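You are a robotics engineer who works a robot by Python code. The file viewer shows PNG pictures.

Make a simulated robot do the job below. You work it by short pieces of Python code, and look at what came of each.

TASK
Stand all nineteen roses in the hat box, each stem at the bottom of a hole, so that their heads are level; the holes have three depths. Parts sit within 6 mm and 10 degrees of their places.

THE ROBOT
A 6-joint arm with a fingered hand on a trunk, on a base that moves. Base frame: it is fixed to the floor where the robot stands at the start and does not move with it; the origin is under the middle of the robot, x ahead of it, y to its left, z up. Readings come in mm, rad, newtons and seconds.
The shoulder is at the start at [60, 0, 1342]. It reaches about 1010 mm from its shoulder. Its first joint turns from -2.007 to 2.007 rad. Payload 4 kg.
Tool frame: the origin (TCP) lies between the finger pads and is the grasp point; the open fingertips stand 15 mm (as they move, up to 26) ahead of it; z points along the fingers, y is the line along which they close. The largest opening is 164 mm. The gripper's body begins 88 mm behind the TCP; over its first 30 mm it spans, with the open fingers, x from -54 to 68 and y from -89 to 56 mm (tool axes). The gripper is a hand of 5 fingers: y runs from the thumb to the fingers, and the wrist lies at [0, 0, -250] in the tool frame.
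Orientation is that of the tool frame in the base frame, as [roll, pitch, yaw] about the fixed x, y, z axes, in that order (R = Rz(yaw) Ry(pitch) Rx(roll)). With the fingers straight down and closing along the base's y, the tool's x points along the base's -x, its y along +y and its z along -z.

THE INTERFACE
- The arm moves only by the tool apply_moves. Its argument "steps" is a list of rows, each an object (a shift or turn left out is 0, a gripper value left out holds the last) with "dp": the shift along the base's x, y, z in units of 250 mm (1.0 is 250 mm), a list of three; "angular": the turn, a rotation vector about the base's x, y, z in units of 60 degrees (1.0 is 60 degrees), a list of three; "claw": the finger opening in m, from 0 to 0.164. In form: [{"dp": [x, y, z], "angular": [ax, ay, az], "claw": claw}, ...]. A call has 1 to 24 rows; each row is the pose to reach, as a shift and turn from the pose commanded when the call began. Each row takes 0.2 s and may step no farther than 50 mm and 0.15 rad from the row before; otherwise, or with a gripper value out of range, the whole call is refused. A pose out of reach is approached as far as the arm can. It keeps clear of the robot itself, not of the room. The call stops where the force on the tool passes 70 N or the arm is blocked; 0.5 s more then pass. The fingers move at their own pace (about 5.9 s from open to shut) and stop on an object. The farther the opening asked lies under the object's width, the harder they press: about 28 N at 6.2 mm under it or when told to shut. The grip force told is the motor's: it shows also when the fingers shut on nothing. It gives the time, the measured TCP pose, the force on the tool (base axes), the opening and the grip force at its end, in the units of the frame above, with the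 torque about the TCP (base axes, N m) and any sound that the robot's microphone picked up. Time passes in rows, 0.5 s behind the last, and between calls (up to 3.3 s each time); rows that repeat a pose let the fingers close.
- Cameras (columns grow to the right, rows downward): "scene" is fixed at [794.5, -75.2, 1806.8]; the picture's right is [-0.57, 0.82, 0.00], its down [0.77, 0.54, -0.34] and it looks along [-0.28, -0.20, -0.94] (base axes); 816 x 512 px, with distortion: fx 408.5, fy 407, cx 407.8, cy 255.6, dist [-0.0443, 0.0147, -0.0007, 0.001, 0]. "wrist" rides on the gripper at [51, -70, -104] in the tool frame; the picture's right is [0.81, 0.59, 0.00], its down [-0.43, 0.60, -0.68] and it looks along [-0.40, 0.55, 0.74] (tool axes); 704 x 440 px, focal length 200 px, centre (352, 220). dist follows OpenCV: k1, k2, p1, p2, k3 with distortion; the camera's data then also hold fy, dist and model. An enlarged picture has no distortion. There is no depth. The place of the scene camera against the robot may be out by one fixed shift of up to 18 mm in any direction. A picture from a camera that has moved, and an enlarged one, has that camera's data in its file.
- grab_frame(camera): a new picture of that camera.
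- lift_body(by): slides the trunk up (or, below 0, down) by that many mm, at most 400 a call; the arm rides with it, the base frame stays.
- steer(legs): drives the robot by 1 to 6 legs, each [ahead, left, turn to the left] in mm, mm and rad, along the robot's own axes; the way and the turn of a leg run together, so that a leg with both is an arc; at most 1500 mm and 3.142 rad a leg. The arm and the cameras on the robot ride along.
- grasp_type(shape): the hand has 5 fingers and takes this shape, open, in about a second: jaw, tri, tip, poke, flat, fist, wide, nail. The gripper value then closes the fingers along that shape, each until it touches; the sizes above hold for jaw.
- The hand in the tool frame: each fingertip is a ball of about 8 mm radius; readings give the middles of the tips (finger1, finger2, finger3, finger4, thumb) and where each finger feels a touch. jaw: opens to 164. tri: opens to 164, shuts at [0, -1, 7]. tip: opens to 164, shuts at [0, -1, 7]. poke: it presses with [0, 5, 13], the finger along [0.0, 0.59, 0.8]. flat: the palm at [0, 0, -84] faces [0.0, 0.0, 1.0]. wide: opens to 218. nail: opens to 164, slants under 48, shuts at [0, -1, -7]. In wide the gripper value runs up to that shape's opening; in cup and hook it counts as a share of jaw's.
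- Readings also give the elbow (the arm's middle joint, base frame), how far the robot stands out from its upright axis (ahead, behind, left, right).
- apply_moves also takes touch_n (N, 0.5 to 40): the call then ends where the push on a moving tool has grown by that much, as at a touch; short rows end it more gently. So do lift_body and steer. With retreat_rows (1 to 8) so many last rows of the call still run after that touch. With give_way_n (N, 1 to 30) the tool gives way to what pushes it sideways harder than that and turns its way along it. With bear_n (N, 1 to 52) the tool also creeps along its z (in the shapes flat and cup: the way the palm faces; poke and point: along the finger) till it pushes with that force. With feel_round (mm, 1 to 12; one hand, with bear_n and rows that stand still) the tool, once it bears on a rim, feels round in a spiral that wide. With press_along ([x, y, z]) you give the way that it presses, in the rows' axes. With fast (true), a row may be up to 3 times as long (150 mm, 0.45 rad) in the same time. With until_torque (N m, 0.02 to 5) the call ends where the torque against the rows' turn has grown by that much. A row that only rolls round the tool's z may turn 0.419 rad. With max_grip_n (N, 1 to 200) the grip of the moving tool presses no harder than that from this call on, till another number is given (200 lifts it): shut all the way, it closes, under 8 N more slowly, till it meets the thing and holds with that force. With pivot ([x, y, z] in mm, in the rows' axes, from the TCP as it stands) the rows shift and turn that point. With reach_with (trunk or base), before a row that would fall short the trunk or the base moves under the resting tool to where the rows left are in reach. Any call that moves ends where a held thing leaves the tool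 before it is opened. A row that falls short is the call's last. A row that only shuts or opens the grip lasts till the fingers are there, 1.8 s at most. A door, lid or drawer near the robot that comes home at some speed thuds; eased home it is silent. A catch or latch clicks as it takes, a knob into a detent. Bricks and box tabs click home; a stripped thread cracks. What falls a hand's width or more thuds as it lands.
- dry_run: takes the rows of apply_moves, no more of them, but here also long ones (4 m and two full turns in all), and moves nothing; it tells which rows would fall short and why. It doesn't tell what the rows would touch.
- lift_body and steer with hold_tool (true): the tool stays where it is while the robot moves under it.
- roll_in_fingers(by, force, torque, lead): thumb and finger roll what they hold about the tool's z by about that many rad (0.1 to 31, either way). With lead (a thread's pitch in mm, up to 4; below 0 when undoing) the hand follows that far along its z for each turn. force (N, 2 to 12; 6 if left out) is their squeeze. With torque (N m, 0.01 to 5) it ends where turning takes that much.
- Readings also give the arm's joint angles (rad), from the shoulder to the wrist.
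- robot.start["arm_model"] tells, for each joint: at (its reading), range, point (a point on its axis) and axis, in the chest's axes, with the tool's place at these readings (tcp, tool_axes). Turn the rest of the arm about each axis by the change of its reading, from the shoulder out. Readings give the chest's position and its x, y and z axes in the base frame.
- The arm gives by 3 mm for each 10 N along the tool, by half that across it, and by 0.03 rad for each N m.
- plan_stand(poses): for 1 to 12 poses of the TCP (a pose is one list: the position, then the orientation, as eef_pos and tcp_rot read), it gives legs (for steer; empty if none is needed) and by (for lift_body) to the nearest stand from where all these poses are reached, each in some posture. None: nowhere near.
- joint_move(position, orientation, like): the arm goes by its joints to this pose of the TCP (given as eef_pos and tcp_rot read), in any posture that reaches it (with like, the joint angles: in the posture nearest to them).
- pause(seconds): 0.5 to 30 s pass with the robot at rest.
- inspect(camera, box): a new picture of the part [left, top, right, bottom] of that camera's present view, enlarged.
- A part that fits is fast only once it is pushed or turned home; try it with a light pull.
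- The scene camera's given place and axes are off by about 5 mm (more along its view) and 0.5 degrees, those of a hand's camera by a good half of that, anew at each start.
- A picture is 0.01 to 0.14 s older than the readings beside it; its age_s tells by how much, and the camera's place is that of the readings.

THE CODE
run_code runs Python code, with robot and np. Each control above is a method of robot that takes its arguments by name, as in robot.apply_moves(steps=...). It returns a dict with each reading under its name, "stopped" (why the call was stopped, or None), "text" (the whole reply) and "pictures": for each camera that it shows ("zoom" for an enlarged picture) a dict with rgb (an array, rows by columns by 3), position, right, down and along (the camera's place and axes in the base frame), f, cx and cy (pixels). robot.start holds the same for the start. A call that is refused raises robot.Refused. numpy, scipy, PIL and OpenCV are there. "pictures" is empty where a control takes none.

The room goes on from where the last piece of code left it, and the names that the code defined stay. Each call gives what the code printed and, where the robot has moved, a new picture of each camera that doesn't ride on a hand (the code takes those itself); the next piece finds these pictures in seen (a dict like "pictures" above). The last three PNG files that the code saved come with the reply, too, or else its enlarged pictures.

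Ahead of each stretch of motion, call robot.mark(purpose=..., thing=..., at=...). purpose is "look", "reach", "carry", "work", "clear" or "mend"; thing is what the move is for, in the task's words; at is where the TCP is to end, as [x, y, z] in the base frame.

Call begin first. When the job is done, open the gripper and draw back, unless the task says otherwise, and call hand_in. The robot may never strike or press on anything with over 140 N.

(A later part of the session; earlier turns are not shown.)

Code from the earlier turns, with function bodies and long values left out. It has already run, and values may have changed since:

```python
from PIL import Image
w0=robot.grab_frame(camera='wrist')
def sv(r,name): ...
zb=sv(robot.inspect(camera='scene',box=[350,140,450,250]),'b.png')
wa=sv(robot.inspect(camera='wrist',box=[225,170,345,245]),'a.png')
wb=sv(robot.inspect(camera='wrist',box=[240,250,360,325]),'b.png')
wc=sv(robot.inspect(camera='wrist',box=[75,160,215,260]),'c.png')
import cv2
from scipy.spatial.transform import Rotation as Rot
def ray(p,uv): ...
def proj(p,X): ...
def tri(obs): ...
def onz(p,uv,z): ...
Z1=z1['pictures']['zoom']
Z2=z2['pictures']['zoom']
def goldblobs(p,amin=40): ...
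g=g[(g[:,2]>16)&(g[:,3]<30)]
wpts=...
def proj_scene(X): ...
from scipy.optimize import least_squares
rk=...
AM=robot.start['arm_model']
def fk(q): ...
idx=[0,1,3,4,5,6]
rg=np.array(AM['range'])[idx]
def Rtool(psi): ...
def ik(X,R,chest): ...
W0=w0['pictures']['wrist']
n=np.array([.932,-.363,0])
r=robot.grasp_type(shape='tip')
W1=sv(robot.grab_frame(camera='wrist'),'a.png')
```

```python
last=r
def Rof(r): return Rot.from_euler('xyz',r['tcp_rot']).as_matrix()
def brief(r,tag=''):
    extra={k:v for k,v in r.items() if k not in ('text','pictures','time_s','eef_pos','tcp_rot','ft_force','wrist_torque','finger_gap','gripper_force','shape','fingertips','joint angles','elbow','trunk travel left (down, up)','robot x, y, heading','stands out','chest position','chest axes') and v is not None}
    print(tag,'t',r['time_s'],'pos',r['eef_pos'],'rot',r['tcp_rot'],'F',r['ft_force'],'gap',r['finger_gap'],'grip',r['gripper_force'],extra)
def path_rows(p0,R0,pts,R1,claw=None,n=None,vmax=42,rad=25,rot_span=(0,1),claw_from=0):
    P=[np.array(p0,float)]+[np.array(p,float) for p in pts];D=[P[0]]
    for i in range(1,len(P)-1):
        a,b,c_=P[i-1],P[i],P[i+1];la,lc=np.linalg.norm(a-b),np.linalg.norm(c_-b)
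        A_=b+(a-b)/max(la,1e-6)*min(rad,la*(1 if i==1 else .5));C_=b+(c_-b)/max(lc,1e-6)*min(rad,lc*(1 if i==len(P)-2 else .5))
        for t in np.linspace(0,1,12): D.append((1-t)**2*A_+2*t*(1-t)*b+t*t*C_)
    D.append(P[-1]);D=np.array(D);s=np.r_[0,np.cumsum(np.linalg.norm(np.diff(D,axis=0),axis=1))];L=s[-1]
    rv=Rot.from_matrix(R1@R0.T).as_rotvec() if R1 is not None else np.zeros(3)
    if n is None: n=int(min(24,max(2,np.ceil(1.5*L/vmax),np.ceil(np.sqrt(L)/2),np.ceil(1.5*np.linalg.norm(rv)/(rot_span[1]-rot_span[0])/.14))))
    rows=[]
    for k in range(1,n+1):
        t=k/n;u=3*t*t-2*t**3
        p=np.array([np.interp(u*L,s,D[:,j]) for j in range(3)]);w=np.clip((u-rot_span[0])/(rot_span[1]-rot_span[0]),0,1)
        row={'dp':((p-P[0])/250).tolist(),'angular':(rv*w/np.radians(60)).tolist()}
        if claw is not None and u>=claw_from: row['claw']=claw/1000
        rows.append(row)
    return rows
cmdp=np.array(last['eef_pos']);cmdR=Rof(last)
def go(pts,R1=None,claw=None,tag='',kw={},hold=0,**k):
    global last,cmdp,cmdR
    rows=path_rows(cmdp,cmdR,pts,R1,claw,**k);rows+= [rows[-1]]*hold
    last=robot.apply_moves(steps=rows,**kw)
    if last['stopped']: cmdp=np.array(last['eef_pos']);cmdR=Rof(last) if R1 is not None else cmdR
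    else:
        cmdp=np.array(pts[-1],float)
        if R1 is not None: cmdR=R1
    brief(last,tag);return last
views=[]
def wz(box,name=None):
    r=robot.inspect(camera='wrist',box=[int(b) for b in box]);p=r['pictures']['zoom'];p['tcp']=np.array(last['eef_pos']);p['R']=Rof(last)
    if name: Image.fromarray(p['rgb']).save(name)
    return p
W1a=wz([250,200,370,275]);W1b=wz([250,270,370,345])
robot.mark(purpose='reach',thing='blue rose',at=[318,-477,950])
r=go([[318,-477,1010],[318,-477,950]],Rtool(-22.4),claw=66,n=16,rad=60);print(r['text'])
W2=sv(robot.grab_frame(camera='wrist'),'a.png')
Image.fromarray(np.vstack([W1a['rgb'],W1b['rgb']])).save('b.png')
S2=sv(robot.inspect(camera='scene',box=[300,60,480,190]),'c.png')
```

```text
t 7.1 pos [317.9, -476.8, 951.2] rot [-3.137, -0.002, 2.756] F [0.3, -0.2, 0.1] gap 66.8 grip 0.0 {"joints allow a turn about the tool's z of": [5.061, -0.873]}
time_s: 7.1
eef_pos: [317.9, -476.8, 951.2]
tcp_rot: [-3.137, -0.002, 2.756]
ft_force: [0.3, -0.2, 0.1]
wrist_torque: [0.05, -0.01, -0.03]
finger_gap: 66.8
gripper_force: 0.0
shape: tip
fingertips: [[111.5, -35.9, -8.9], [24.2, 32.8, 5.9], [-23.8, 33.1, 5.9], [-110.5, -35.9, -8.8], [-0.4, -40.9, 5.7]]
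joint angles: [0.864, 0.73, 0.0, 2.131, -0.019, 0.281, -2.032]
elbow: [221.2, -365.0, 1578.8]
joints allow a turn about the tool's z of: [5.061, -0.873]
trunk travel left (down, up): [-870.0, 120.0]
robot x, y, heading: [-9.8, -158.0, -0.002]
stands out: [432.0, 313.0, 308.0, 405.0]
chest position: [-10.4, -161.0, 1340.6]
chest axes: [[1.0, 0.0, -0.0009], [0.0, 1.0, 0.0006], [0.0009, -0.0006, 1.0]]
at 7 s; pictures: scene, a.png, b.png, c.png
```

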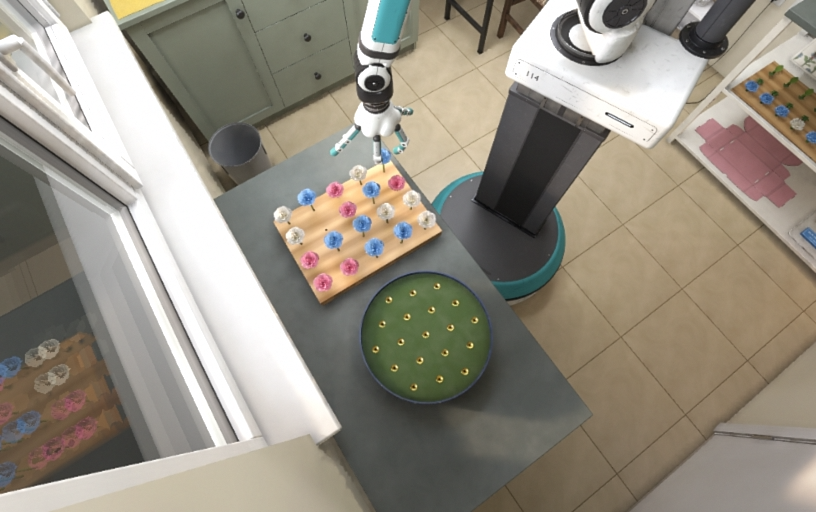

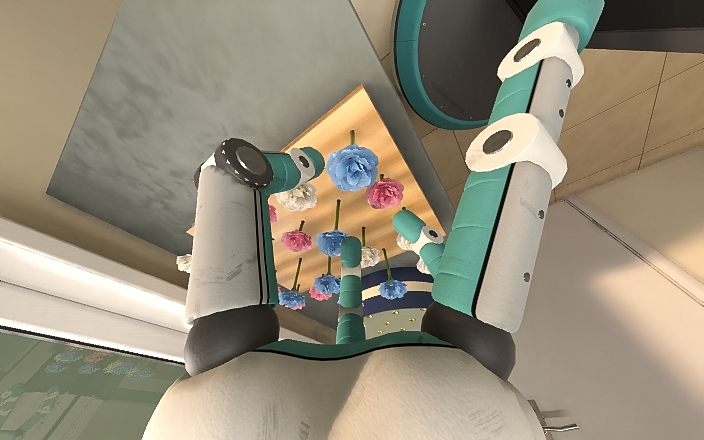

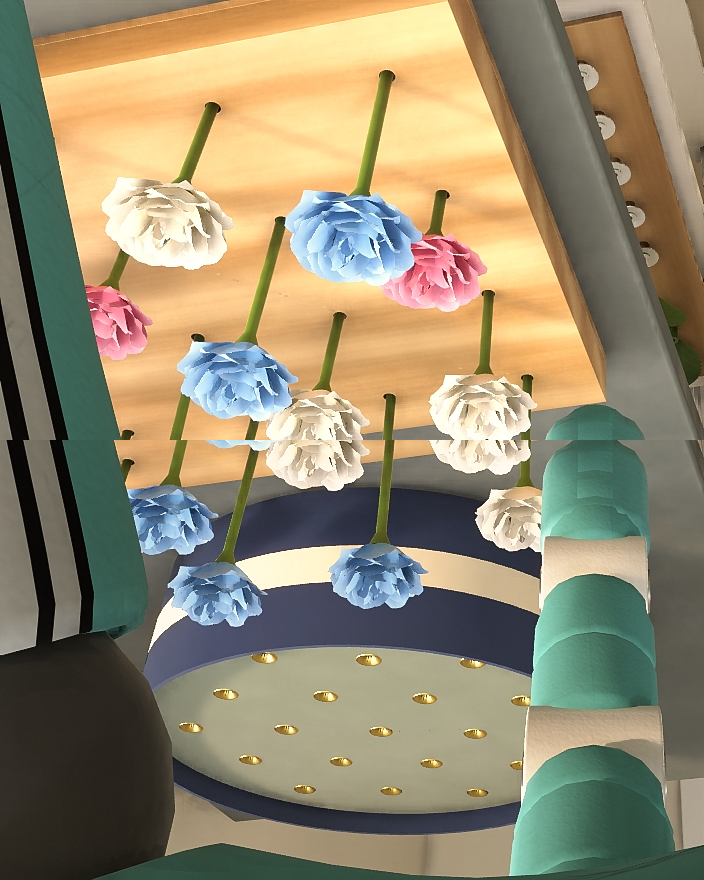

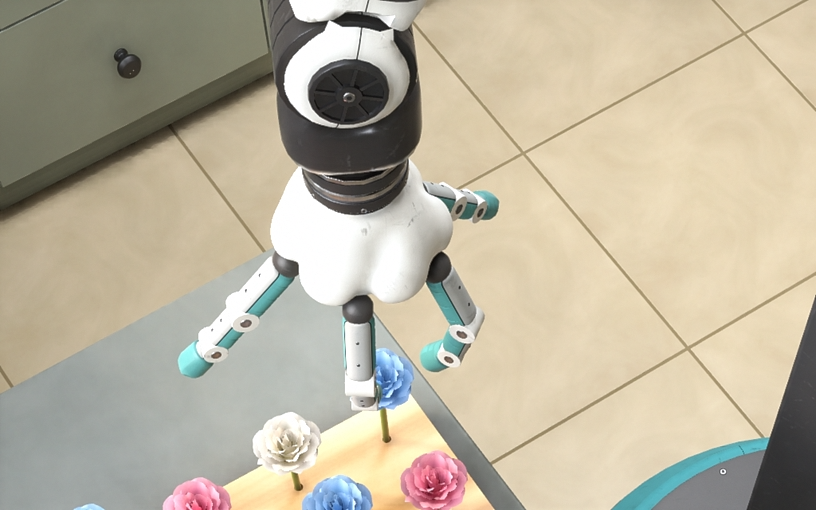

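```python
W2a=wz([285,115,425,202],'a.png');W2b=wz([270,185,450,297],'b.png');W2c=wz([330,270,450,345],'c.png')
for p in (W0,W1,W2): print(p['position'],p['along'],p['right'])
```

```text
[  79.2 -514.4 1165.8] [ 0.4   0.55 -0.74] [-0.81  0.59  0.  ]
[  68.1 -674.3 1164.9] [ 0.4   0.55 -0.73] [-0.81  0.59  0.  ]
[ 243.6 -521.8 1055.4] [ 0.57  0.35 -0.74] [-0.53  0.85 -0.  ]
at 7 s; pictures: a.png, b.png, c.png
```

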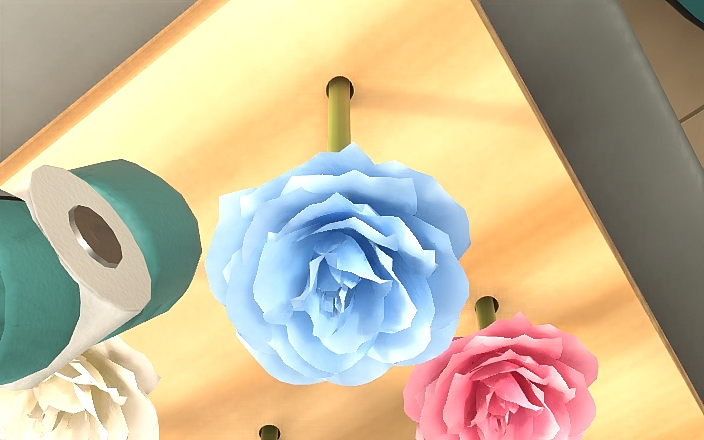

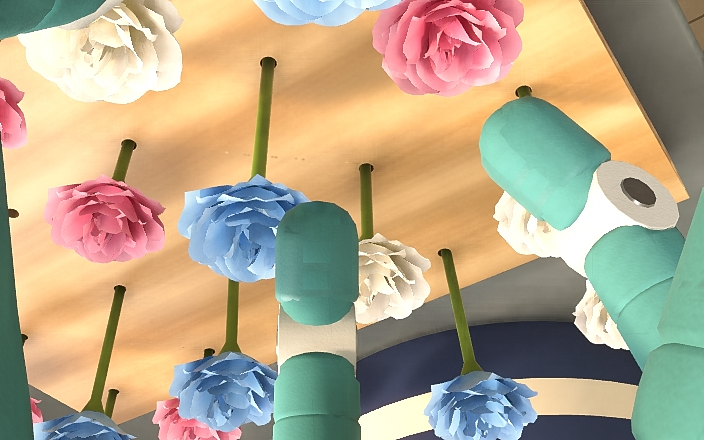

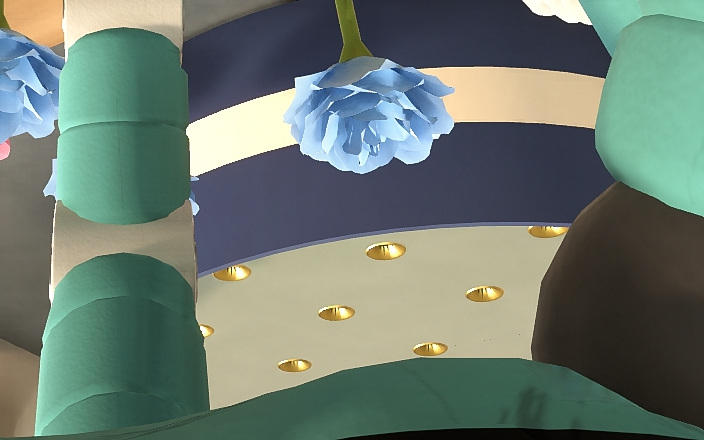

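```python
hexs=[(a,b) for a in range(-2,3) for b in range(-2,3) if abs(a+b)<=2]
x0=np.r_[-6,7,9,0,0,0, 0,0,0,0,0,0, 0, 317,-478,805,-22.4,75.5,70.5, 640,-122,867,21.4,60, 0]
def rackP(x,k):
    a=np.radians(x[16]);return x[13:16]+k[0]*x[17]*np.array([np.cos(a),np.sin(a),0])+k[1]*x[18]*np.array([-np.sin(a),np.cos(a),0])
def boxP(x,k):
    a=np.radians(x[22]);b=a+np.pi/3;return x[19:22]+x[23]*(k[0]*np.array([np.cos(a),np.sin(a),0])+k[1]*np.array([np.cos(b),np.sin(b),0]))
def corr(p,x=None,dv=None):
    x=XB if x is None else x
    M=np.array([p['right'],p['down'],p['along']]).T;q=dict(p)
    if p['position'][2]>1700: q['position']=p['position']+x[0:3];M=M@Rot.from_rotvec(np.radians(x[3:6])).as_matrix();q['f']=p['f']*(1+x[24]/100)
    else:
        q['position']=p['position']+M@x[6:9];M=M@Rot.from_rotvec(np.radians(x[9:12])).as_matrix();q['f']=p['f']*(1+x[12]/100)
        if dv is not None: q['position']=q['position']+dv[:3];M=Rot.from_rotvec(np.radians(dv[3:])).as_matrix()@M
    q['right'],q['down'],q['along']=M.T;return q
OBS=[] # (pic, view id, kind, key, uv)
for k,uv in rk.items(): OBS.append((Z1,-1,'r',k,uv))
def addbox(p,vid,uvs,x):
    for uv in uvs:
        d=[np.linalg.norm(proj(corr(p,x),boxP(x,k))-uv) for k in hexs];OBS.append((p,vid,'b',hexs[int(np.argmin(d))],tuple(uv)))
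def addrack(p,vid,uvs,x):
    ks=[(i,j) for i in range(5) for j in range(4)]
    for uv in uvs:
        d=[np.linalg.norm(proj(corr(p,x),rackP(x,k))-uv) for k in ks];OBS.append((p,vid,'r',ks[int(np.argmin(d))],tuple(uv)))
addbox(Z2,-1,g[:,:2],x0);addbox(wb,0,wpts,x0)
addrack(wa,0,[(318,108),(400,253),(467,372),(229,285),(309,398)],x0);addrack(wc,0,[(298,125),(428,94),(423,233)],x0)
addrack(W1a,1,[(387,75),(212.5,106),(442,194),(279,220),(339.5,316),(488,293.5),(389,397),(527,377),(198,337)],x0)
addbox(W1b,1,[(u,v-440) for u,v in [(369,660),(226,694),(325,696),(425,698.5),(191,727.5),(286,729.5),(381,731.5),(475,733.5),(250,759.5),(341,761.5),(431,763.5),(304,789.5),(390,791),(477,793)]],x0)
addrack(W2a,2,[(340,89),(487,305),(269.5,433)],x0);addrack(W2b,2,[(268,63),(128.5,144),(366,168),(524,92),(445,252),(120,288.5),(113,392)],x0)
addbox(W2c,2,[(386,251),(336.5,312.5),(485,294),(294.5,365.5),(430.5,349)],x0)
ft=np.array(last['fingertips']);T=lambda v:np.array(last['eef_pos'])+Rof(last)@v
OBS+=[(W2a,-1,'f',T(ft[4]),(135,232)),(W2b,-1,'f',T(ft[2]),(317,240)),(W2b,-1,'f',T(ft[1]),(521,139))]
OBS+=[(S2,-1,'f',T(ft[3]),(192,363)),(S2,-1,'f',T(ft[0]),(486,205)),(S2,-1,'f',T(ft[1]),(434,358))]
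def bundle(show=False):
    global XB
    nv=max(o[1] for o in OBS)+1
    def res(y,raw=False):
        x=y[:25];dv=y[25:].reshape(nv,6);out=[];cache={}
        for p,vid,kind,k,uv in OBS:
            if id(p) not in cache: cache[id(p)]=corr(p,x,dv[vid] if vid>=0 else None)
            q=cache[id(p)];X=rackP(x,k) if kind=='r' else boxP(x,k) if kind=='b' else k
            e=(proj(q,X)-uv)/q['f']*((X-q['position'])@q['along'])
            out.append(e if raw else e/(1.0 if kind=='f' else .4))
        if raw: return np.array(out)
        return np.r_[np.ravel(out),x[0:3]/11,x[3:6]/.4,x[6:9]/2,x[9:12]/.25,x[12]/.4,x[24]/.4,(dv/np.array([.5,.5,.5,.08,.08,.08])).ravel()]
    s=least_squares(res,np.r_[XB,np.zeros(nv*6)],loss='soft_l1',f_scale=2);XB=s.x[:25]
    sd=np.sqrt(np.diag(np.linalg.inv(s.jac.T@s.jac)))
    e=res(s.x,True);print('scene',XB[:6],'wrist',XB[6:13],'\nrack',XB[13:19],'box',XB[19:25],'\nsd',sd[:25],'rms',np.sqrt((e**2).mean()))
    if show:
        print(s.x[25:].reshape(nv,6))
        for o,ee in zip(OBS,e):
            if np.abs(ee).max()>.9 or o[2]=='f': print(o[1:],ee)
XB=x0.copy();bundle(True)
print('bud top',tri([(corr(W2a),(337,300)),(corr(W1a),(349,243)),(corr(zb),(326,73))]))
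print('calyx',tri([(corr(W2b),(472,368)),(corr(W1b),(380,103)),(corr(wb),(190,47))]))
for p,l,rr in [(W2a,(205,262),(471,250)),(W1a,(285,222),(421,232))]:
    q=corr(p);X=rackP(XB,(0,0))+[0,0,80];print('width',(rr[0]-l[0])/q['f']*((X-q['position'])@q['along']))
```

```text
scene [-10.88   2.25  -0.29   0.12   0.15   0.5 ] wrist [-0.61 -0.38 -0.34  0.17  0.07 -0.1   0.13] 
rack [ 312.56 -479.14  812.1   -22.85   74.42   69.49] box [ 634.88 -126.31  866.71   20.86   59.5    -0.03] 
sd [3.16 2.99 4.37 0.16 0.13 0.14 0.71 0.74 1.11 0.08 0.11 0.12 0.28 0.57 0.56 0.96 0.15 0.25 0.21 1.54 1.48 0.96 0.15 0.21 0.36] rms 0.3227280637752153
[[-0.29 -0.5  -0.18 -0.03  0.   -0.09]
 [ 0.27  0.5   0.2   0.    0.    0.06]
 [ 0.01 -0.06 -0.02  0.01 -0.    0.04]]
(1, 'r', (1, 1), (279, 220)) [1.15 0.23]
(-1, 'f', array([ 302.87, -514.87,  945.69]), (135, 232)) [-1.11  1.48]
(-1, 'f', array([ 352.38, -455.1 ,  945.1 ]), (317, 240)) [ 0.52 -0.92]
(-1, 'f', array([ 307.79, -437.33,  945.2 ]), (521, 139)) [ 0.48 -0.23]
(-1, 'f', array([ 406.82, -551.59,  959.94]), (192, 363)) [1.27 0.43]
(-1, 'f', array([ 201.12, -468.1 ,  960.49]), (486, 205)) [-0.02  0.65]
(-1, 'f', array([ 307.79, -437.33,  945.2 ]), (434, 358)) [-1.41 -2.03]
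bud top (array([ 317.1 , -477.01,  897.5 ]), [1.9, 1.8, 1.0])
calyx (array([ 463.71, -309.11,  872.82]), [1.0, 1.1, 0.3])
width 46.39203704004384
width 46.85000013211664
at 7 s; pictures: none, as the robot has not moved
```

```python
def bundle(show=False,pp=.1):
    global XB
    nv=max(o[1] for o in OBS)+1
    sg=np.tile(np.array([.5,.5,.5,.08,.08,.08]),(nv,1));sg[0]=[3,3,.5,.08,.08,.25]
    def res(y,raw=False):
        x=y[:25];dv=y[25:].reshape(nv,6);out=[];cache={}
        for p,vid,kind,k,uv in OBS:
            if id(p) not in cache: cache[id(p)]=corr(p,x,dv[vid] if vid>=0 else None)
            q=cache[id(p)];X=rackP(x,k) if kind=='r' else boxP(x,k) if kind=='b' else k
            e=(proj(q,X)-uv)/q['f']*((X-q['position'])@q['along'])
            out.append(e if raw else e/(1.5 if kind=='f' else .3))
        if raw: return np.array(out)
        return np.r_[np.ravel(out),x[0:3]/11,x[3:6]/.4,x[6:9]/2,x[9:12]/.25,x[12]/.4,x[24]/.4,(dv/sg).ravel(),(x[[17,18,23]]-[75,70,60])/pp]
    s=least_squares(res,np.r_[XB,np.zeros(nv*6)],loss='soft_l1',f_scale=2);XB=s.x[:25]
    e=res(s.x,True);print('scene',XB[:6],'wrist',XB[6:13],'\nrack',XB[13:19],'box',XB[19:25],'rms',np.sqrt((e**2).mean()),s.cost)
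    if show: print(s.x[25:].reshape(nv,6))
bundle(True,5);bundle(True,.1)
# silhouette centre of the head in each view
def headmask(p,col):
    im=p['rgb'].astype(int);R_,G_,B_=im[...,0],im[...,1],im[...,2]
    if col=='B': return ((B_>R_+12)&(B_>G_+3)).astype(np.uint8)
    if col=='P': return ((R_>G_+30)&(B_>G_-4)).astype(np.uint8)
b=rackP(XB,(0,0))
print(tri([(corr(W2a),(338,268)),(corr(W1a),(353,237)),(corr(zb),(326.5,76))]))
im=cv2.resize(W1a['rgb'][150:310,260:450],None,fx=4,fy=4,interpolation=cv2.INTER_CUBIC)
q=corr(W1a);hc=tri([(corr(W2a),(338,268)),(corr(W1a),(353,237)),(corr(zb),(326.5,76))])[0]
for dz,rr in [(-12,21),(0,23),(12,21)]:
    pts=np.array([proj(q,hc+[rr*np.cos(t),rr*np.sin(t),dz]) for t in np.linspace(0,6.283,60)])
    cv2.polylines(im,[((pts-[260,150])*4).astype(np.int32)],True,(255,0,0),1)
Image.fromarray(im).save('a.png')
```

```text
scene [-10.88   3.64  -0.42   0.15   0.1    0.46] wrist [-0.92 -0.25 -0.5   0.14  0.13 -0.17  0.24] 
rack [ 312.68 -479.2   812.15  -22.8    74.43   69.53] box [ 634.82 -125.88  866.74   20.91   59.5    -0.05] rms 0.3228592376631505 38.56712867387972
[[-0.85 -1.01 -0.18 -0.02 -0.01 -0.13]
 [ 0.14  0.17  0.2  -0.01 -0.    0.02]
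 [-0.16 -0.15 -0.01  0.02  0.01  0.02]]
scene [-8.15  5.48  5.38  0.1   0.13  0.45] wrist [-0.46 -0.28 -0.68  0.19  0.12 -0.18 -0.05] 
rack [ 312.66 -478.97  810.74  -22.79   74.98   69.98] box [ 636.98 -123.23  865.7    20.92   59.95   -0.1 ] rms 0.3680995951908589 40.79949861116283
[[-1.48 -0.39  0.   -0.02 -0.01 -0.12]
 [-0.18 -0.06  0.17  0.01  0.01  0.03]
 [ 0.21 -0.07 -0.16  0.01  0.01  0.  ]]
(array([ 315.63, -477.24,  893.1 ]), [0.4, 0.3, 0.2])
at 7 s; pictures: a.png
```

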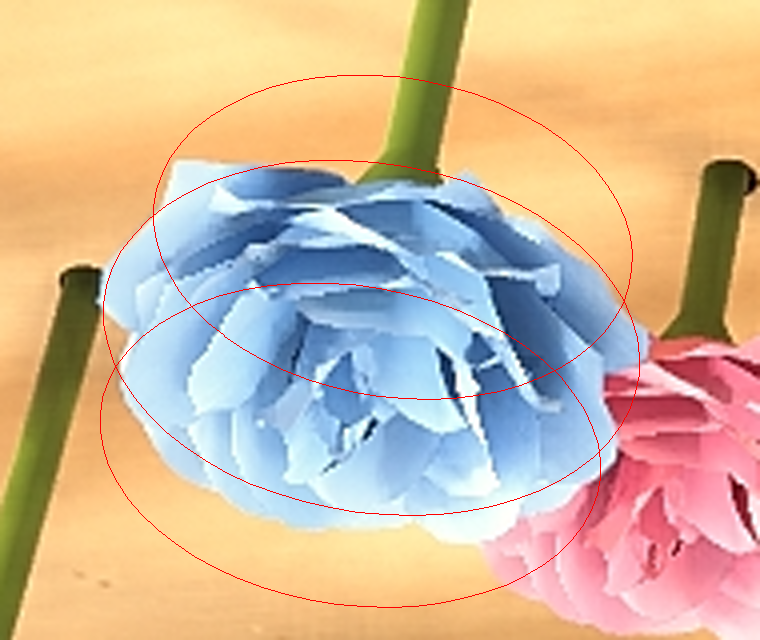

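```python
robot.mark(purpose='reach',thing='blue rose',at=[315.6,-477.2,896])
r=go([[315.6,-477.4,895]],claw=58,n=5)
G0=wz([270,140,450,252],'a.png')
r=robot.apply_moves(steps=[{'claw':0.02}]*2,max_grip_n=6);last=r;print(r['text'])
G1=wz([270,140,450,252],'b.png')
sv(robot.grab_frame(camera='wrist'),'c.png');
```

```text
t 8.6 pos [315.8, -476.8, 894.9] rot [3.139, -0.002, 2.749] F [0.0, 0.4, -0.6] gap 58.6 grip 0.1 {"joints allow a turn about the tool's z of": [5.061, -0.873]}
time_s: 10.1
eef_pos: [315.9, -476.6, 894.9]
tcp_rot: [3.141, -0.002, 2.749]
ft_force: [0.7, 0.3, -0.3]
mean force: [-0.13, -0.08, -0.14]
wrist_torque: [-0.01, 0.01, 0.04]
finger_gap: 24.8
gripper_force: 5.3
shape: tip
fingertips: [[102.3, -33.7, -1.8], [9.5, 14.1, 4.2], [-9.0, 11.7, 4.1], [-101.5, -33.4, -2.9], [-0.2, -14.3, 2.7]]
joint angles: [0.873, 0.883, 0.0, 2.065, -0.003, 0.195, -2.051]
elbow: [238.4, -388.1, 1535.6]
joints allow a turn about the tool's z of: [5.061, -0.873]
trunk travel left (down, up): [-870.0, 120.0]
robot x, y, heading: [-9.8, -158.0, -0.002]
stands out: [421.0, 313.0, 308.0, 400.0]
chest position: [-10.3, -161.2, 1340.6]
chest axes: [[1.0, 0.0, -0.0009], [0.0, 1.0, 0.0007], [0.0009, -0.0007, 1.0]]
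at 10 s; pictures: scene, a.png, b.png, c.png
```

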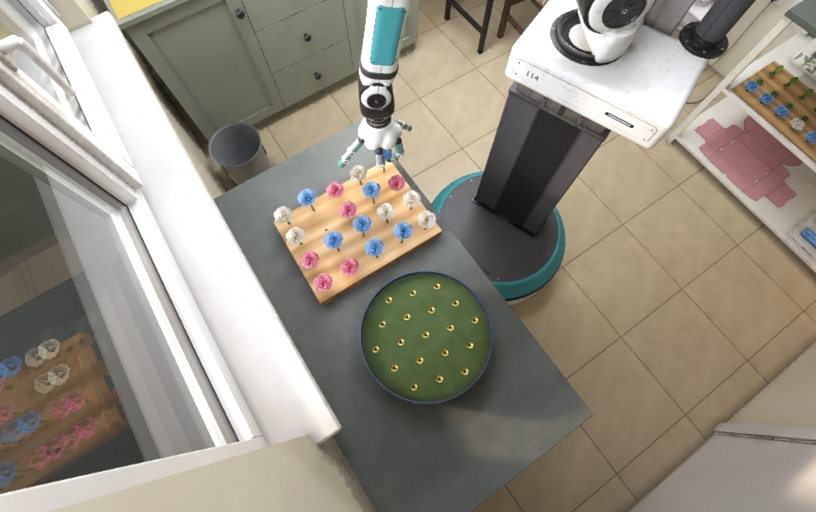

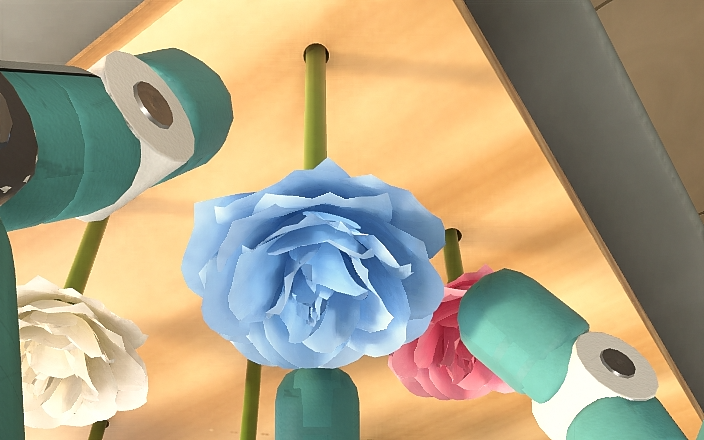

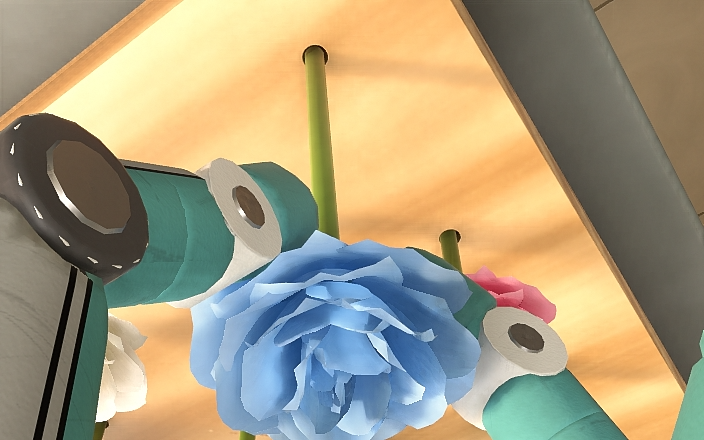

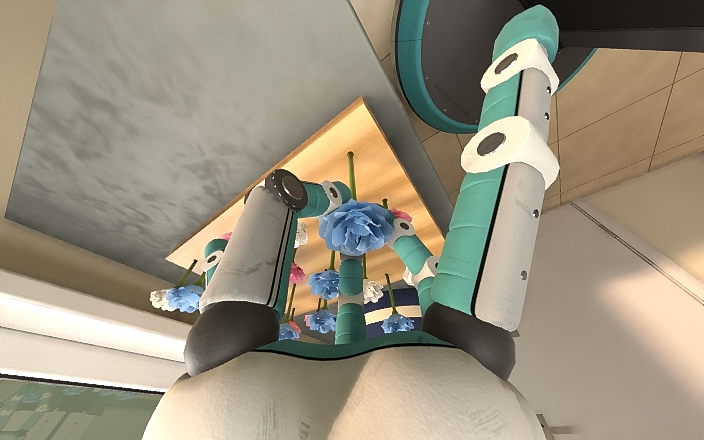

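```python
G2=wz([290,175,430,262],'a.png')
S3=sv(robot.inspect(camera='scene',box=[335,120,431,180]),'b.png')
G3=wz([310,140,394,193],'c.png')
def on_axis(q,uv,base,axis=np.array([0,0,1.])):
    o,d=ray(q,uv);A=np.stack([d,-axis],1);t=np.linalg.lstsq(A,np.array(base)-o,rcond=None)[0];return o+t[0]*d
for p,uv,wd_ in [(G0,(313,265),264),(G1,(335,338),290)]:
    q=corr(p);X=on_axis(q,uv,last['eef_pos']);print(X,wd_/q['f']*((X-q['position'])@q['along']))
print(tri([(corr(W2a),(338,268)),(corr(W1a),(353,237)),(corr(G0),(313,265))]))
print(onz(corr(G0),(316,55),810.7))
```

```text
[ 316.45 -477.51  890.88] 47.27052001648082
[ 314.47 -474.45  910.06] 46.634125991132414
(array([ 314.55, -478.28,  894.4 ]), [0.4, 0.3, 0.7])
[ 313.28 -478.79  810.7 ]
at 10 s; pictures: a.png, b.png, c.png
```

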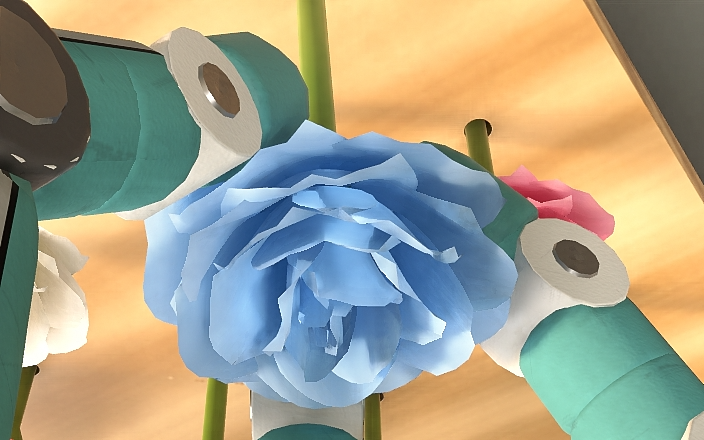

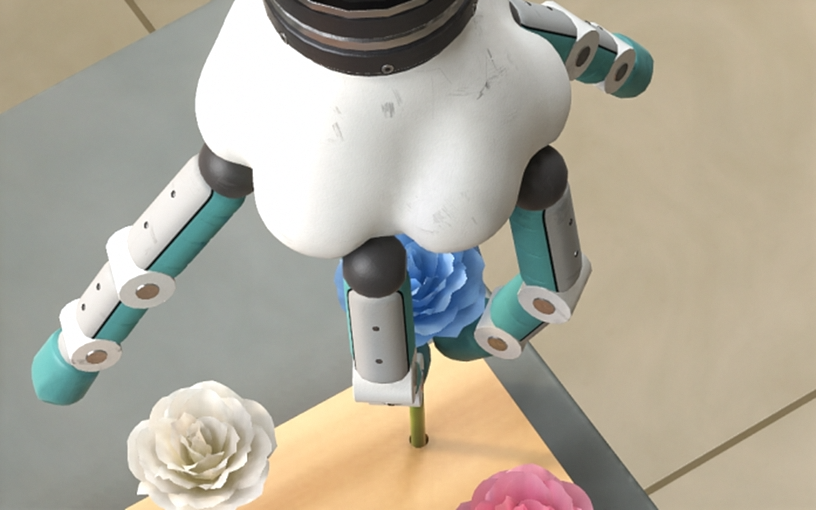

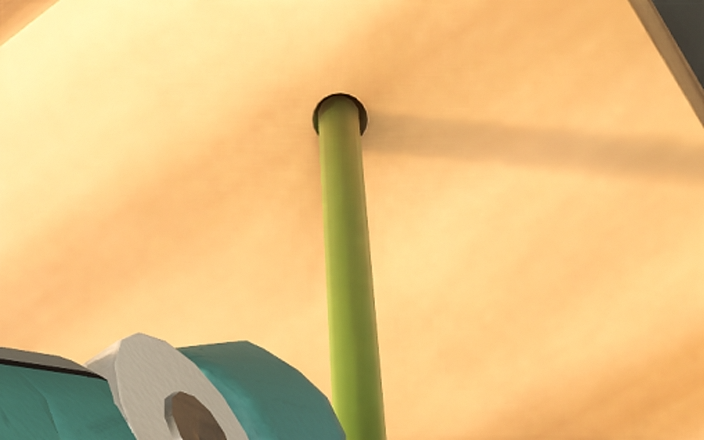

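```python
def headblob(p,col,near):
    m=headmask(p,col);m=cv2.morphologyEx(m,cv2.MORPH_CLOSE,np.ones((7,7),np.uint8));m=cv2.morphologyEx(m,cv2.MORPH_OPEN,np.ones((3,3),np.uint8))
    cs,_=cv2.findContours(m,cv2.RETR_EXTERNAL,cv2.CHAIN_APPROX_NONE)
    c=max(cs,key=lambda c:cv2.pointPolygonTest(c,(float(near[0]),float(near[1])),True));M=cv2.moments(cv2.convexHull(c))
    return np.array([M['m10']/M['m00'],M['m01']/M['m00']]),cv2.boundingRect(c)
robot.mark(purpose='mend',thing='blue rose',at=[315.6,-477.4,895])
tiles=[]
for p in (G0,): print(on_axis(corr(p),headblob(p,'B',(313,265))[0],last['eef_pos']))
for cl in (30,36):
    r=robot.apply_moves(steps=[{'claw':cl/1000}]);last=r;brief(r);print(r['fingertips'])
    p=wz([260,145,452,265]);uv,bb=headblob(p,'B',(345,260));print(on_axis(corr(p),uv,last['eef_pos']),bb);tiles.append(p['rgb'])
Image.fromarray(np.vstack(tiles)).save('a.png')
```

```text
[ 316.19 -477.06  891.44]
 t 11.0 pos [315.9, -476.6, 895.0] rot [3.141, -0.002, 2.749] F [-0.6, 0.4, 0.1] gap 30.4 grip 0.0 {'mean force': [0.01, -0.2, 0.09], "joints allow a turn about the tool's z of": [5.061, -0.873]}
[[111.4, -35.8, -9.4], [13.2, 18.2, 5.8], [-13.9, 19.0, 5.1], [-113.4, -37.1, -11.1], [-0.8, -23.4, 6.4]]
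[ 315.92 -476.63  900.12] (207, 158, 256, 203)
 t 11.6 pos [315.9, -476.6, 895.0] rot [3.141, -0.002, 2.749] F [0.8, -0.4, 0.2] gap 36.2 grip 0.1 {'mean force': [-0.04, -0.15, -0.34], "joints allow a turn about the tool's z of": [5.061, -0.873]}
[[111.4, -35.8, -9.4], [15.3, 20.7, 5.7], [-14.8, 21.3, 6.2], [-113.4, -37.1, -11.1], [0.2, -26.2, 7.2]]
[ 315.98 -476.73  895.42] (209, 142, 252, 202)
at 12 s; pictures: scene, a.png
```

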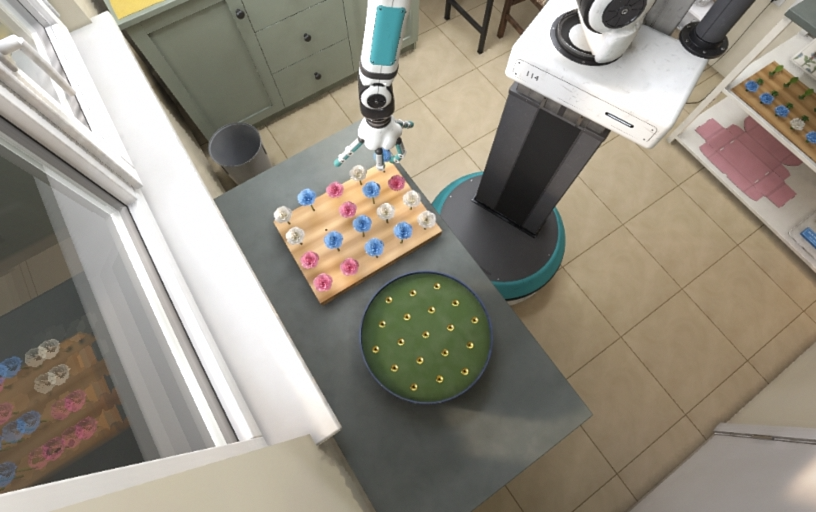

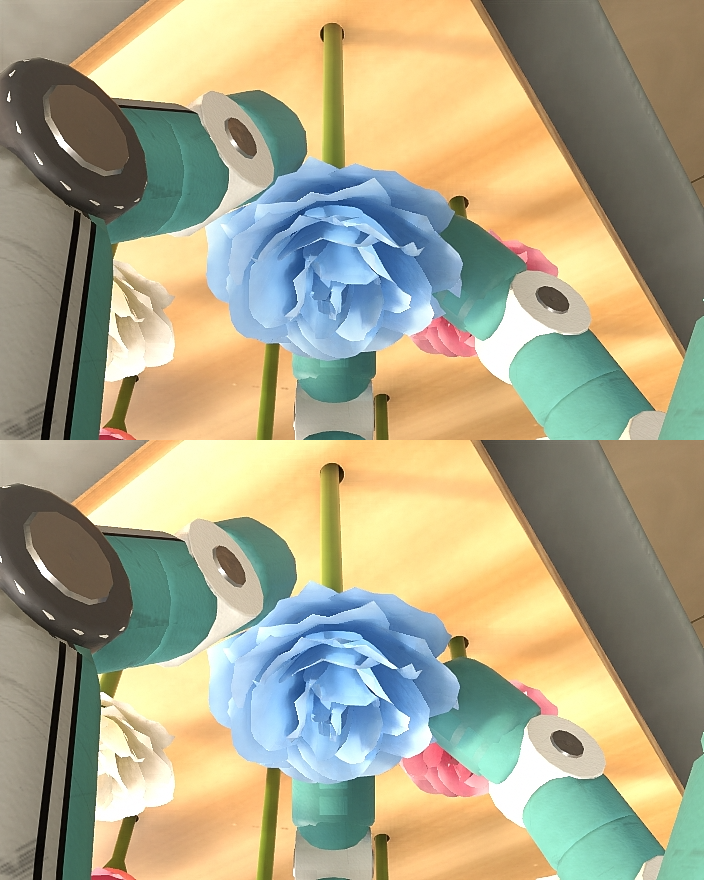

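```python
robot.mark(purpose='carry',thing='blue rose',at=[313,-479.3,930])
r=go([[312.8,-479.5,897],[312.8,-479.5,930]],claw=28,n=8,rad=3);print(r['fingertips'])
H1=wz([270,120,450,280],'a.png');H1b=wz([317,130,387,174],'b.png')
S4=sv(robot.inspect(camera='scene',box=[335,120,431,180]),'c.png')
```

```text
t 13.7 pos [312.1, -478.4, 930.9] rot [3.141, -0.002, 2.749] F [0.2, -0.4, -0.5] gap 26.8 grip 2.1 {"joints allow a turn about the tool's z of": [5.061, -0.873]}
[[92.2, -30.0, 4.5], [10.9, 14.4, 5.3], [-10.4, 13.3, 3.6], [-91.1, -29.3, 4.1], [0.0, -17.0, 4.9]]
at 14 s; pictures: scene, a.png, b.png, c.png
```

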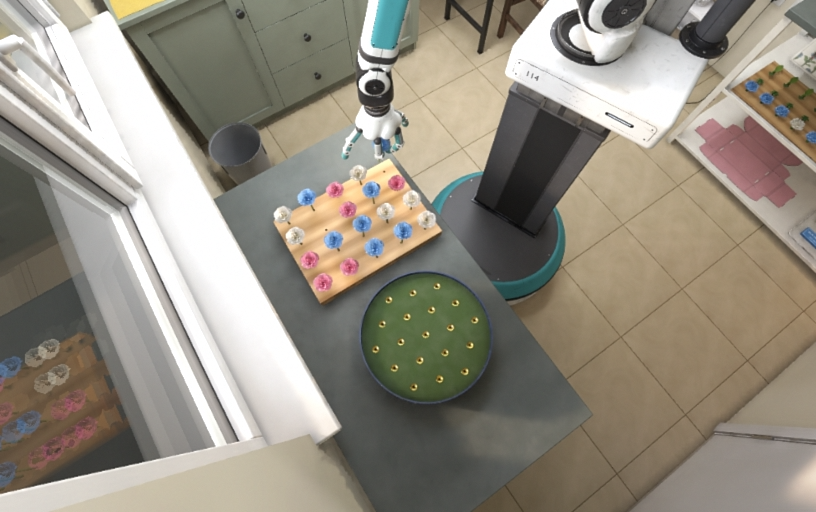

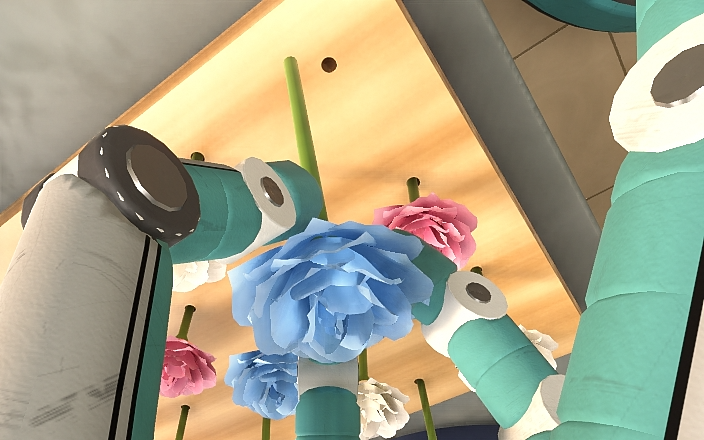

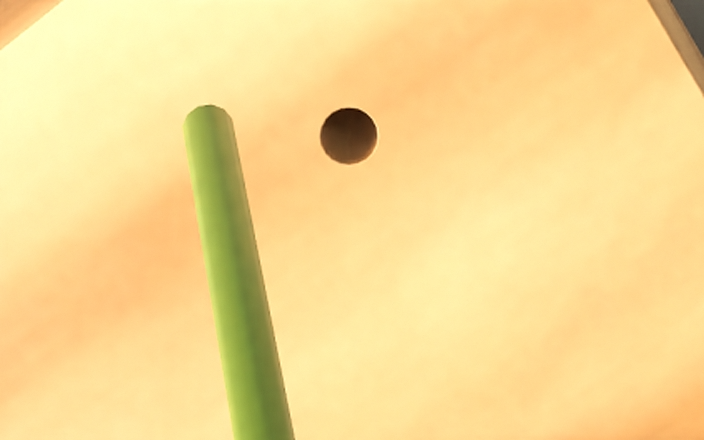

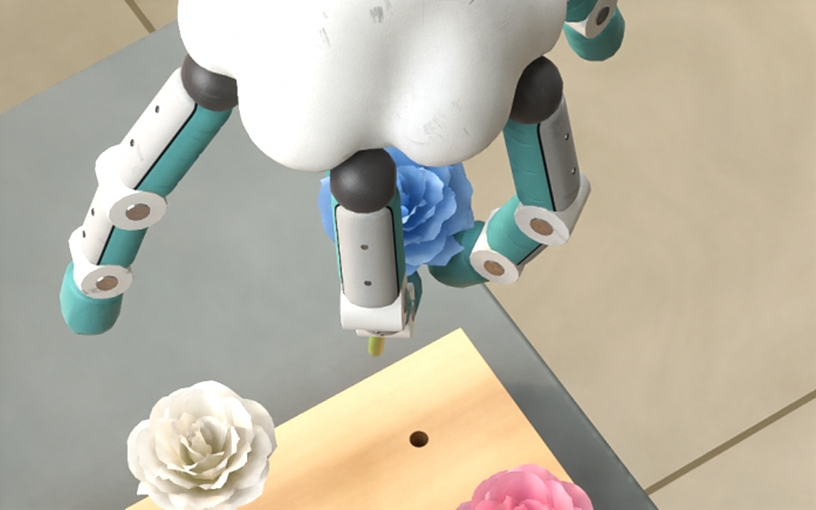

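```python
def totool(X): return Rof(last).T@(np.array(X)-last['eef_pos'])
print('hole',tri([(corr(H1b),(349,136)),(corr(S4),(419,439))]),onz(corr(H1b),(349,136),810.7),onz(corr(S4),(419,439),810.7))
X,e=tri([(corr(H1b),(208,127)),(corr(S4),(375.5,349))]);print('tip',X,e,totool(X))
uv,bb=headblob(H1,'B',(330,290));X,e=tri([(corr(H1),uv),(corr(S4),(396,207))]);print('head',uv,X,e,totool(X))
r=robot.pause(seconds=2);last=r;brief(r);print(r['fingertips'])
H2=wz([270,120,450,280],'a.png');H2b=wz([310,185,400,241],'b.png')
```

```text
hole (array([ 313.01, -479.1 ,  811.92]), [0.6, 0.6]) [ 313.79 -479.31  810.7 ] [ 312.09 -479.13  810.7 ]
tip [ 308.59 -497.77  844.19] [0.6, 0.6] [ -4.34 -19.29  86.69]
head [319.45 309.84] [ 316.42 -478.03  946.73] [2.2, 2.2] [ -3.81   2.   -15.84]
 t 15.7 pos [312.0, -478.4, 930.8] rot [3.141, -0.002, 2.749] F [-0.4, -0.1, -0.5] gap 26.3 grip 1.1 {'mean force': [0.05, -0.06, -0.06]}
[[104.6, -33.9, -3.9], [12.0, 16.1, 6.0], [-11.7, 16.6, 5.7], [-103.8, -33.2, -4.0], [-0.2, -20.3, 6.0]]
at 16 s; pictures: scene, a.png, b.png
```

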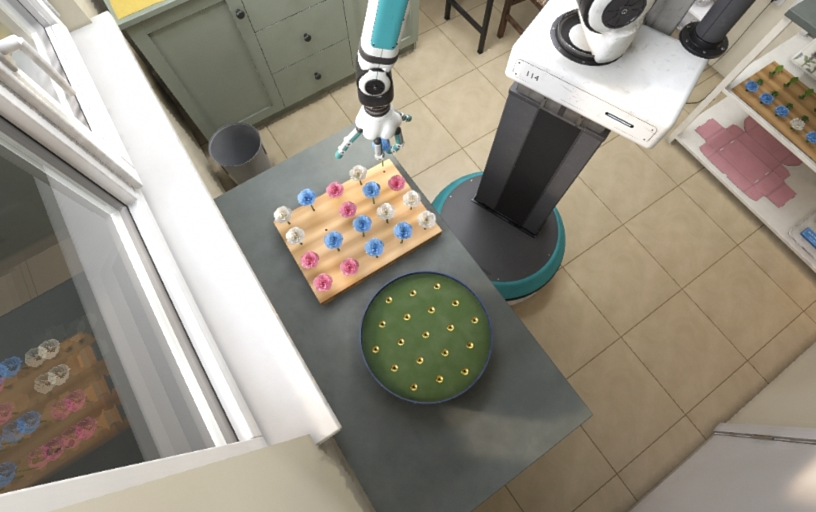

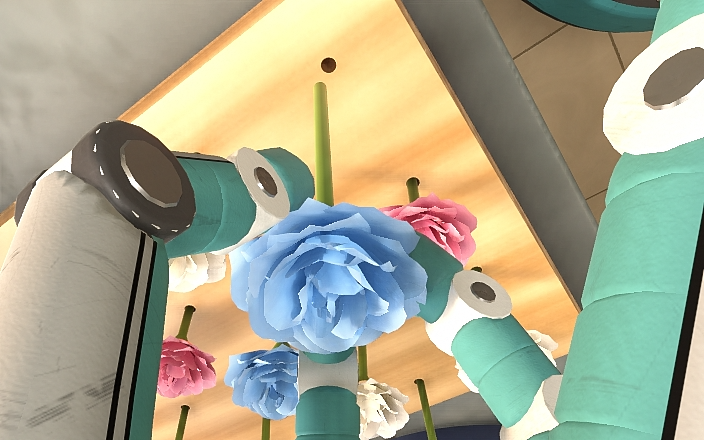

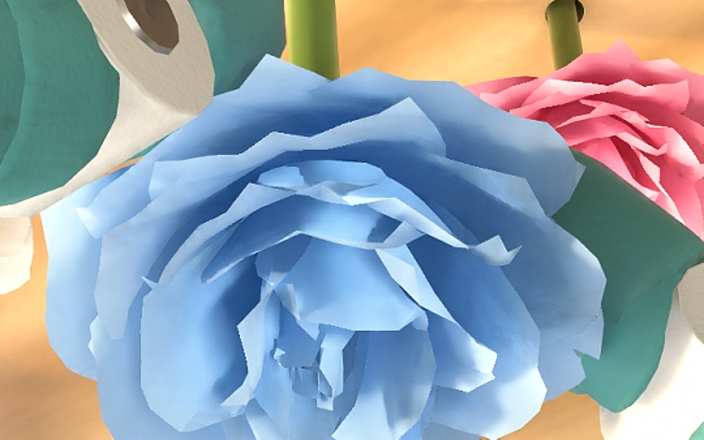

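```python
def stemmask(p):
    hsv=cv2.cvtColor(p['rgb'],cv2.COLOR_RGB2HSV).astype(int)
    return ((hsv[...,0]>=27)&(hsv[...,0]<=48)&(hsv[...,1]>110)).astype(np.uint8)
tiles=[]
for i in range(6):
    r=robot.pause(seconds=0.5);last=r;ft=np.array(r['fingertips'])
    print(r['time_s'],r['finger_gap'],r['gripper_force'],np.hypot(ft[:,0],ft[:,1]),ft[:,2],[k for k in r if 'touch' in k])
    p=wz([270,120,450,280]);tiles.append(p['rgb'][40:400,200:500])
Image.fromarray(np.vstack([np.hstack(tiles[:3]),np.hstack(tiles[3:])])).save('a.png')
```

```text
16.2 28.0 0.4 [112.83  20.1   20.59 114.48  21.12] [-6.8  5.5  6.8 -7.4  5. ] []
16.7 28.2 1.1 [113.34  20.1   20.59 115.68  21.12] [-6.1  5.5  6.8 -8.1  5. ] []
17.2 26.9 0.7 [114.76  20.1   20.59 113.88  20.32] [-8.   5.5  6.8 -6.6  6. ] ['touch']
17.7 27.6 0.9 [115.17  20.1   20.59 115.3   20.32] [-7.7  5.5  6.8 -7.7  6. ] []
18.2 28.2 2.3 [116.18  21.62  22.95 115.3   21.01] [-9.2  6.6  6.2 -7.7  5.5] []
18.7 27.2 0.9 [115.52  20.83  22.32 113.88  21.01] [-8.2  6.   5.5 -6.1  5.5] []
at 19 s; pictures: scene, a.png
```

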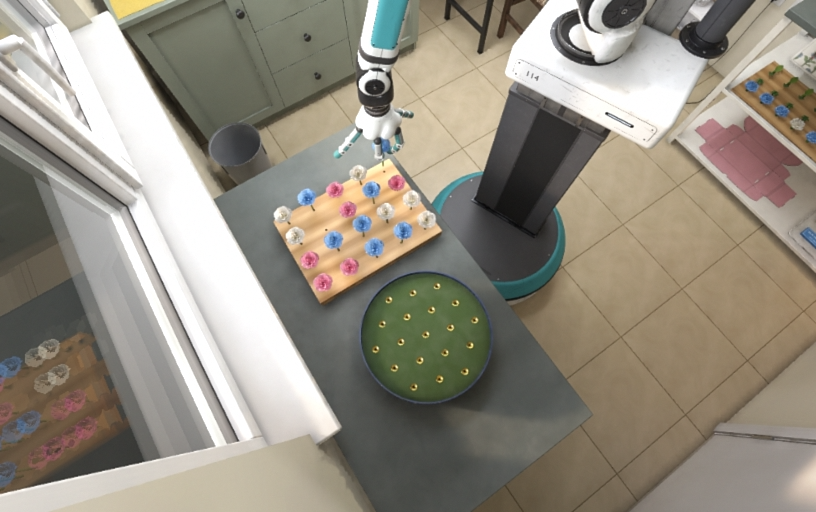

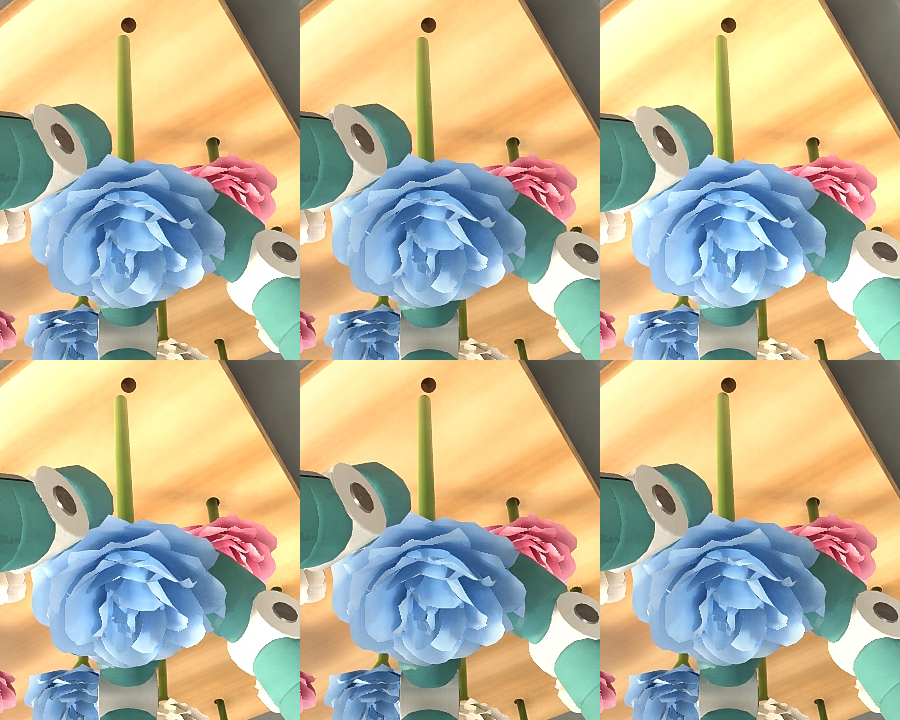

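```python
h=boxP(XB,(0,0))
robot.mark(purpose='carry',thing='blue rose',at=[h[0],h[1],985])
r=go([[312.8,-479.5,1030],[h[0],h[1],1030],[h[0],h[1],985]],Rtool(-39.1),claw=31.2,n=22,rad=30,rot_span=(.2,.85));print(r['fingertips'])
H3=wz([270,120,450,280],'a.png');H3f=sv(robot.grab_frame(camera='wrist'),'b.png')
S5=sv(robot.inspect(camera='scene',box=[335,270,527,390]),'c.png')
```

```text
t 24.3 pos [638.2, -122.4, 987.2] rot [-3.141, 0.004, 2.462] F [0.8, 0.0, -0.4] gap 31.9 grip 0.1 {"joints allow a turn about the tool's z of": [3.84, -2.094]}
[[113.1, -36.9, -11.0], [12.8, 19.4, 6.5], [-14.3, 19.4, 6.1], [-113.1, -36.0, -11.3], [-0.6, -22.4, 6.3]]
at 24 s; pictures: scene, a.png, b.png, c.png
```

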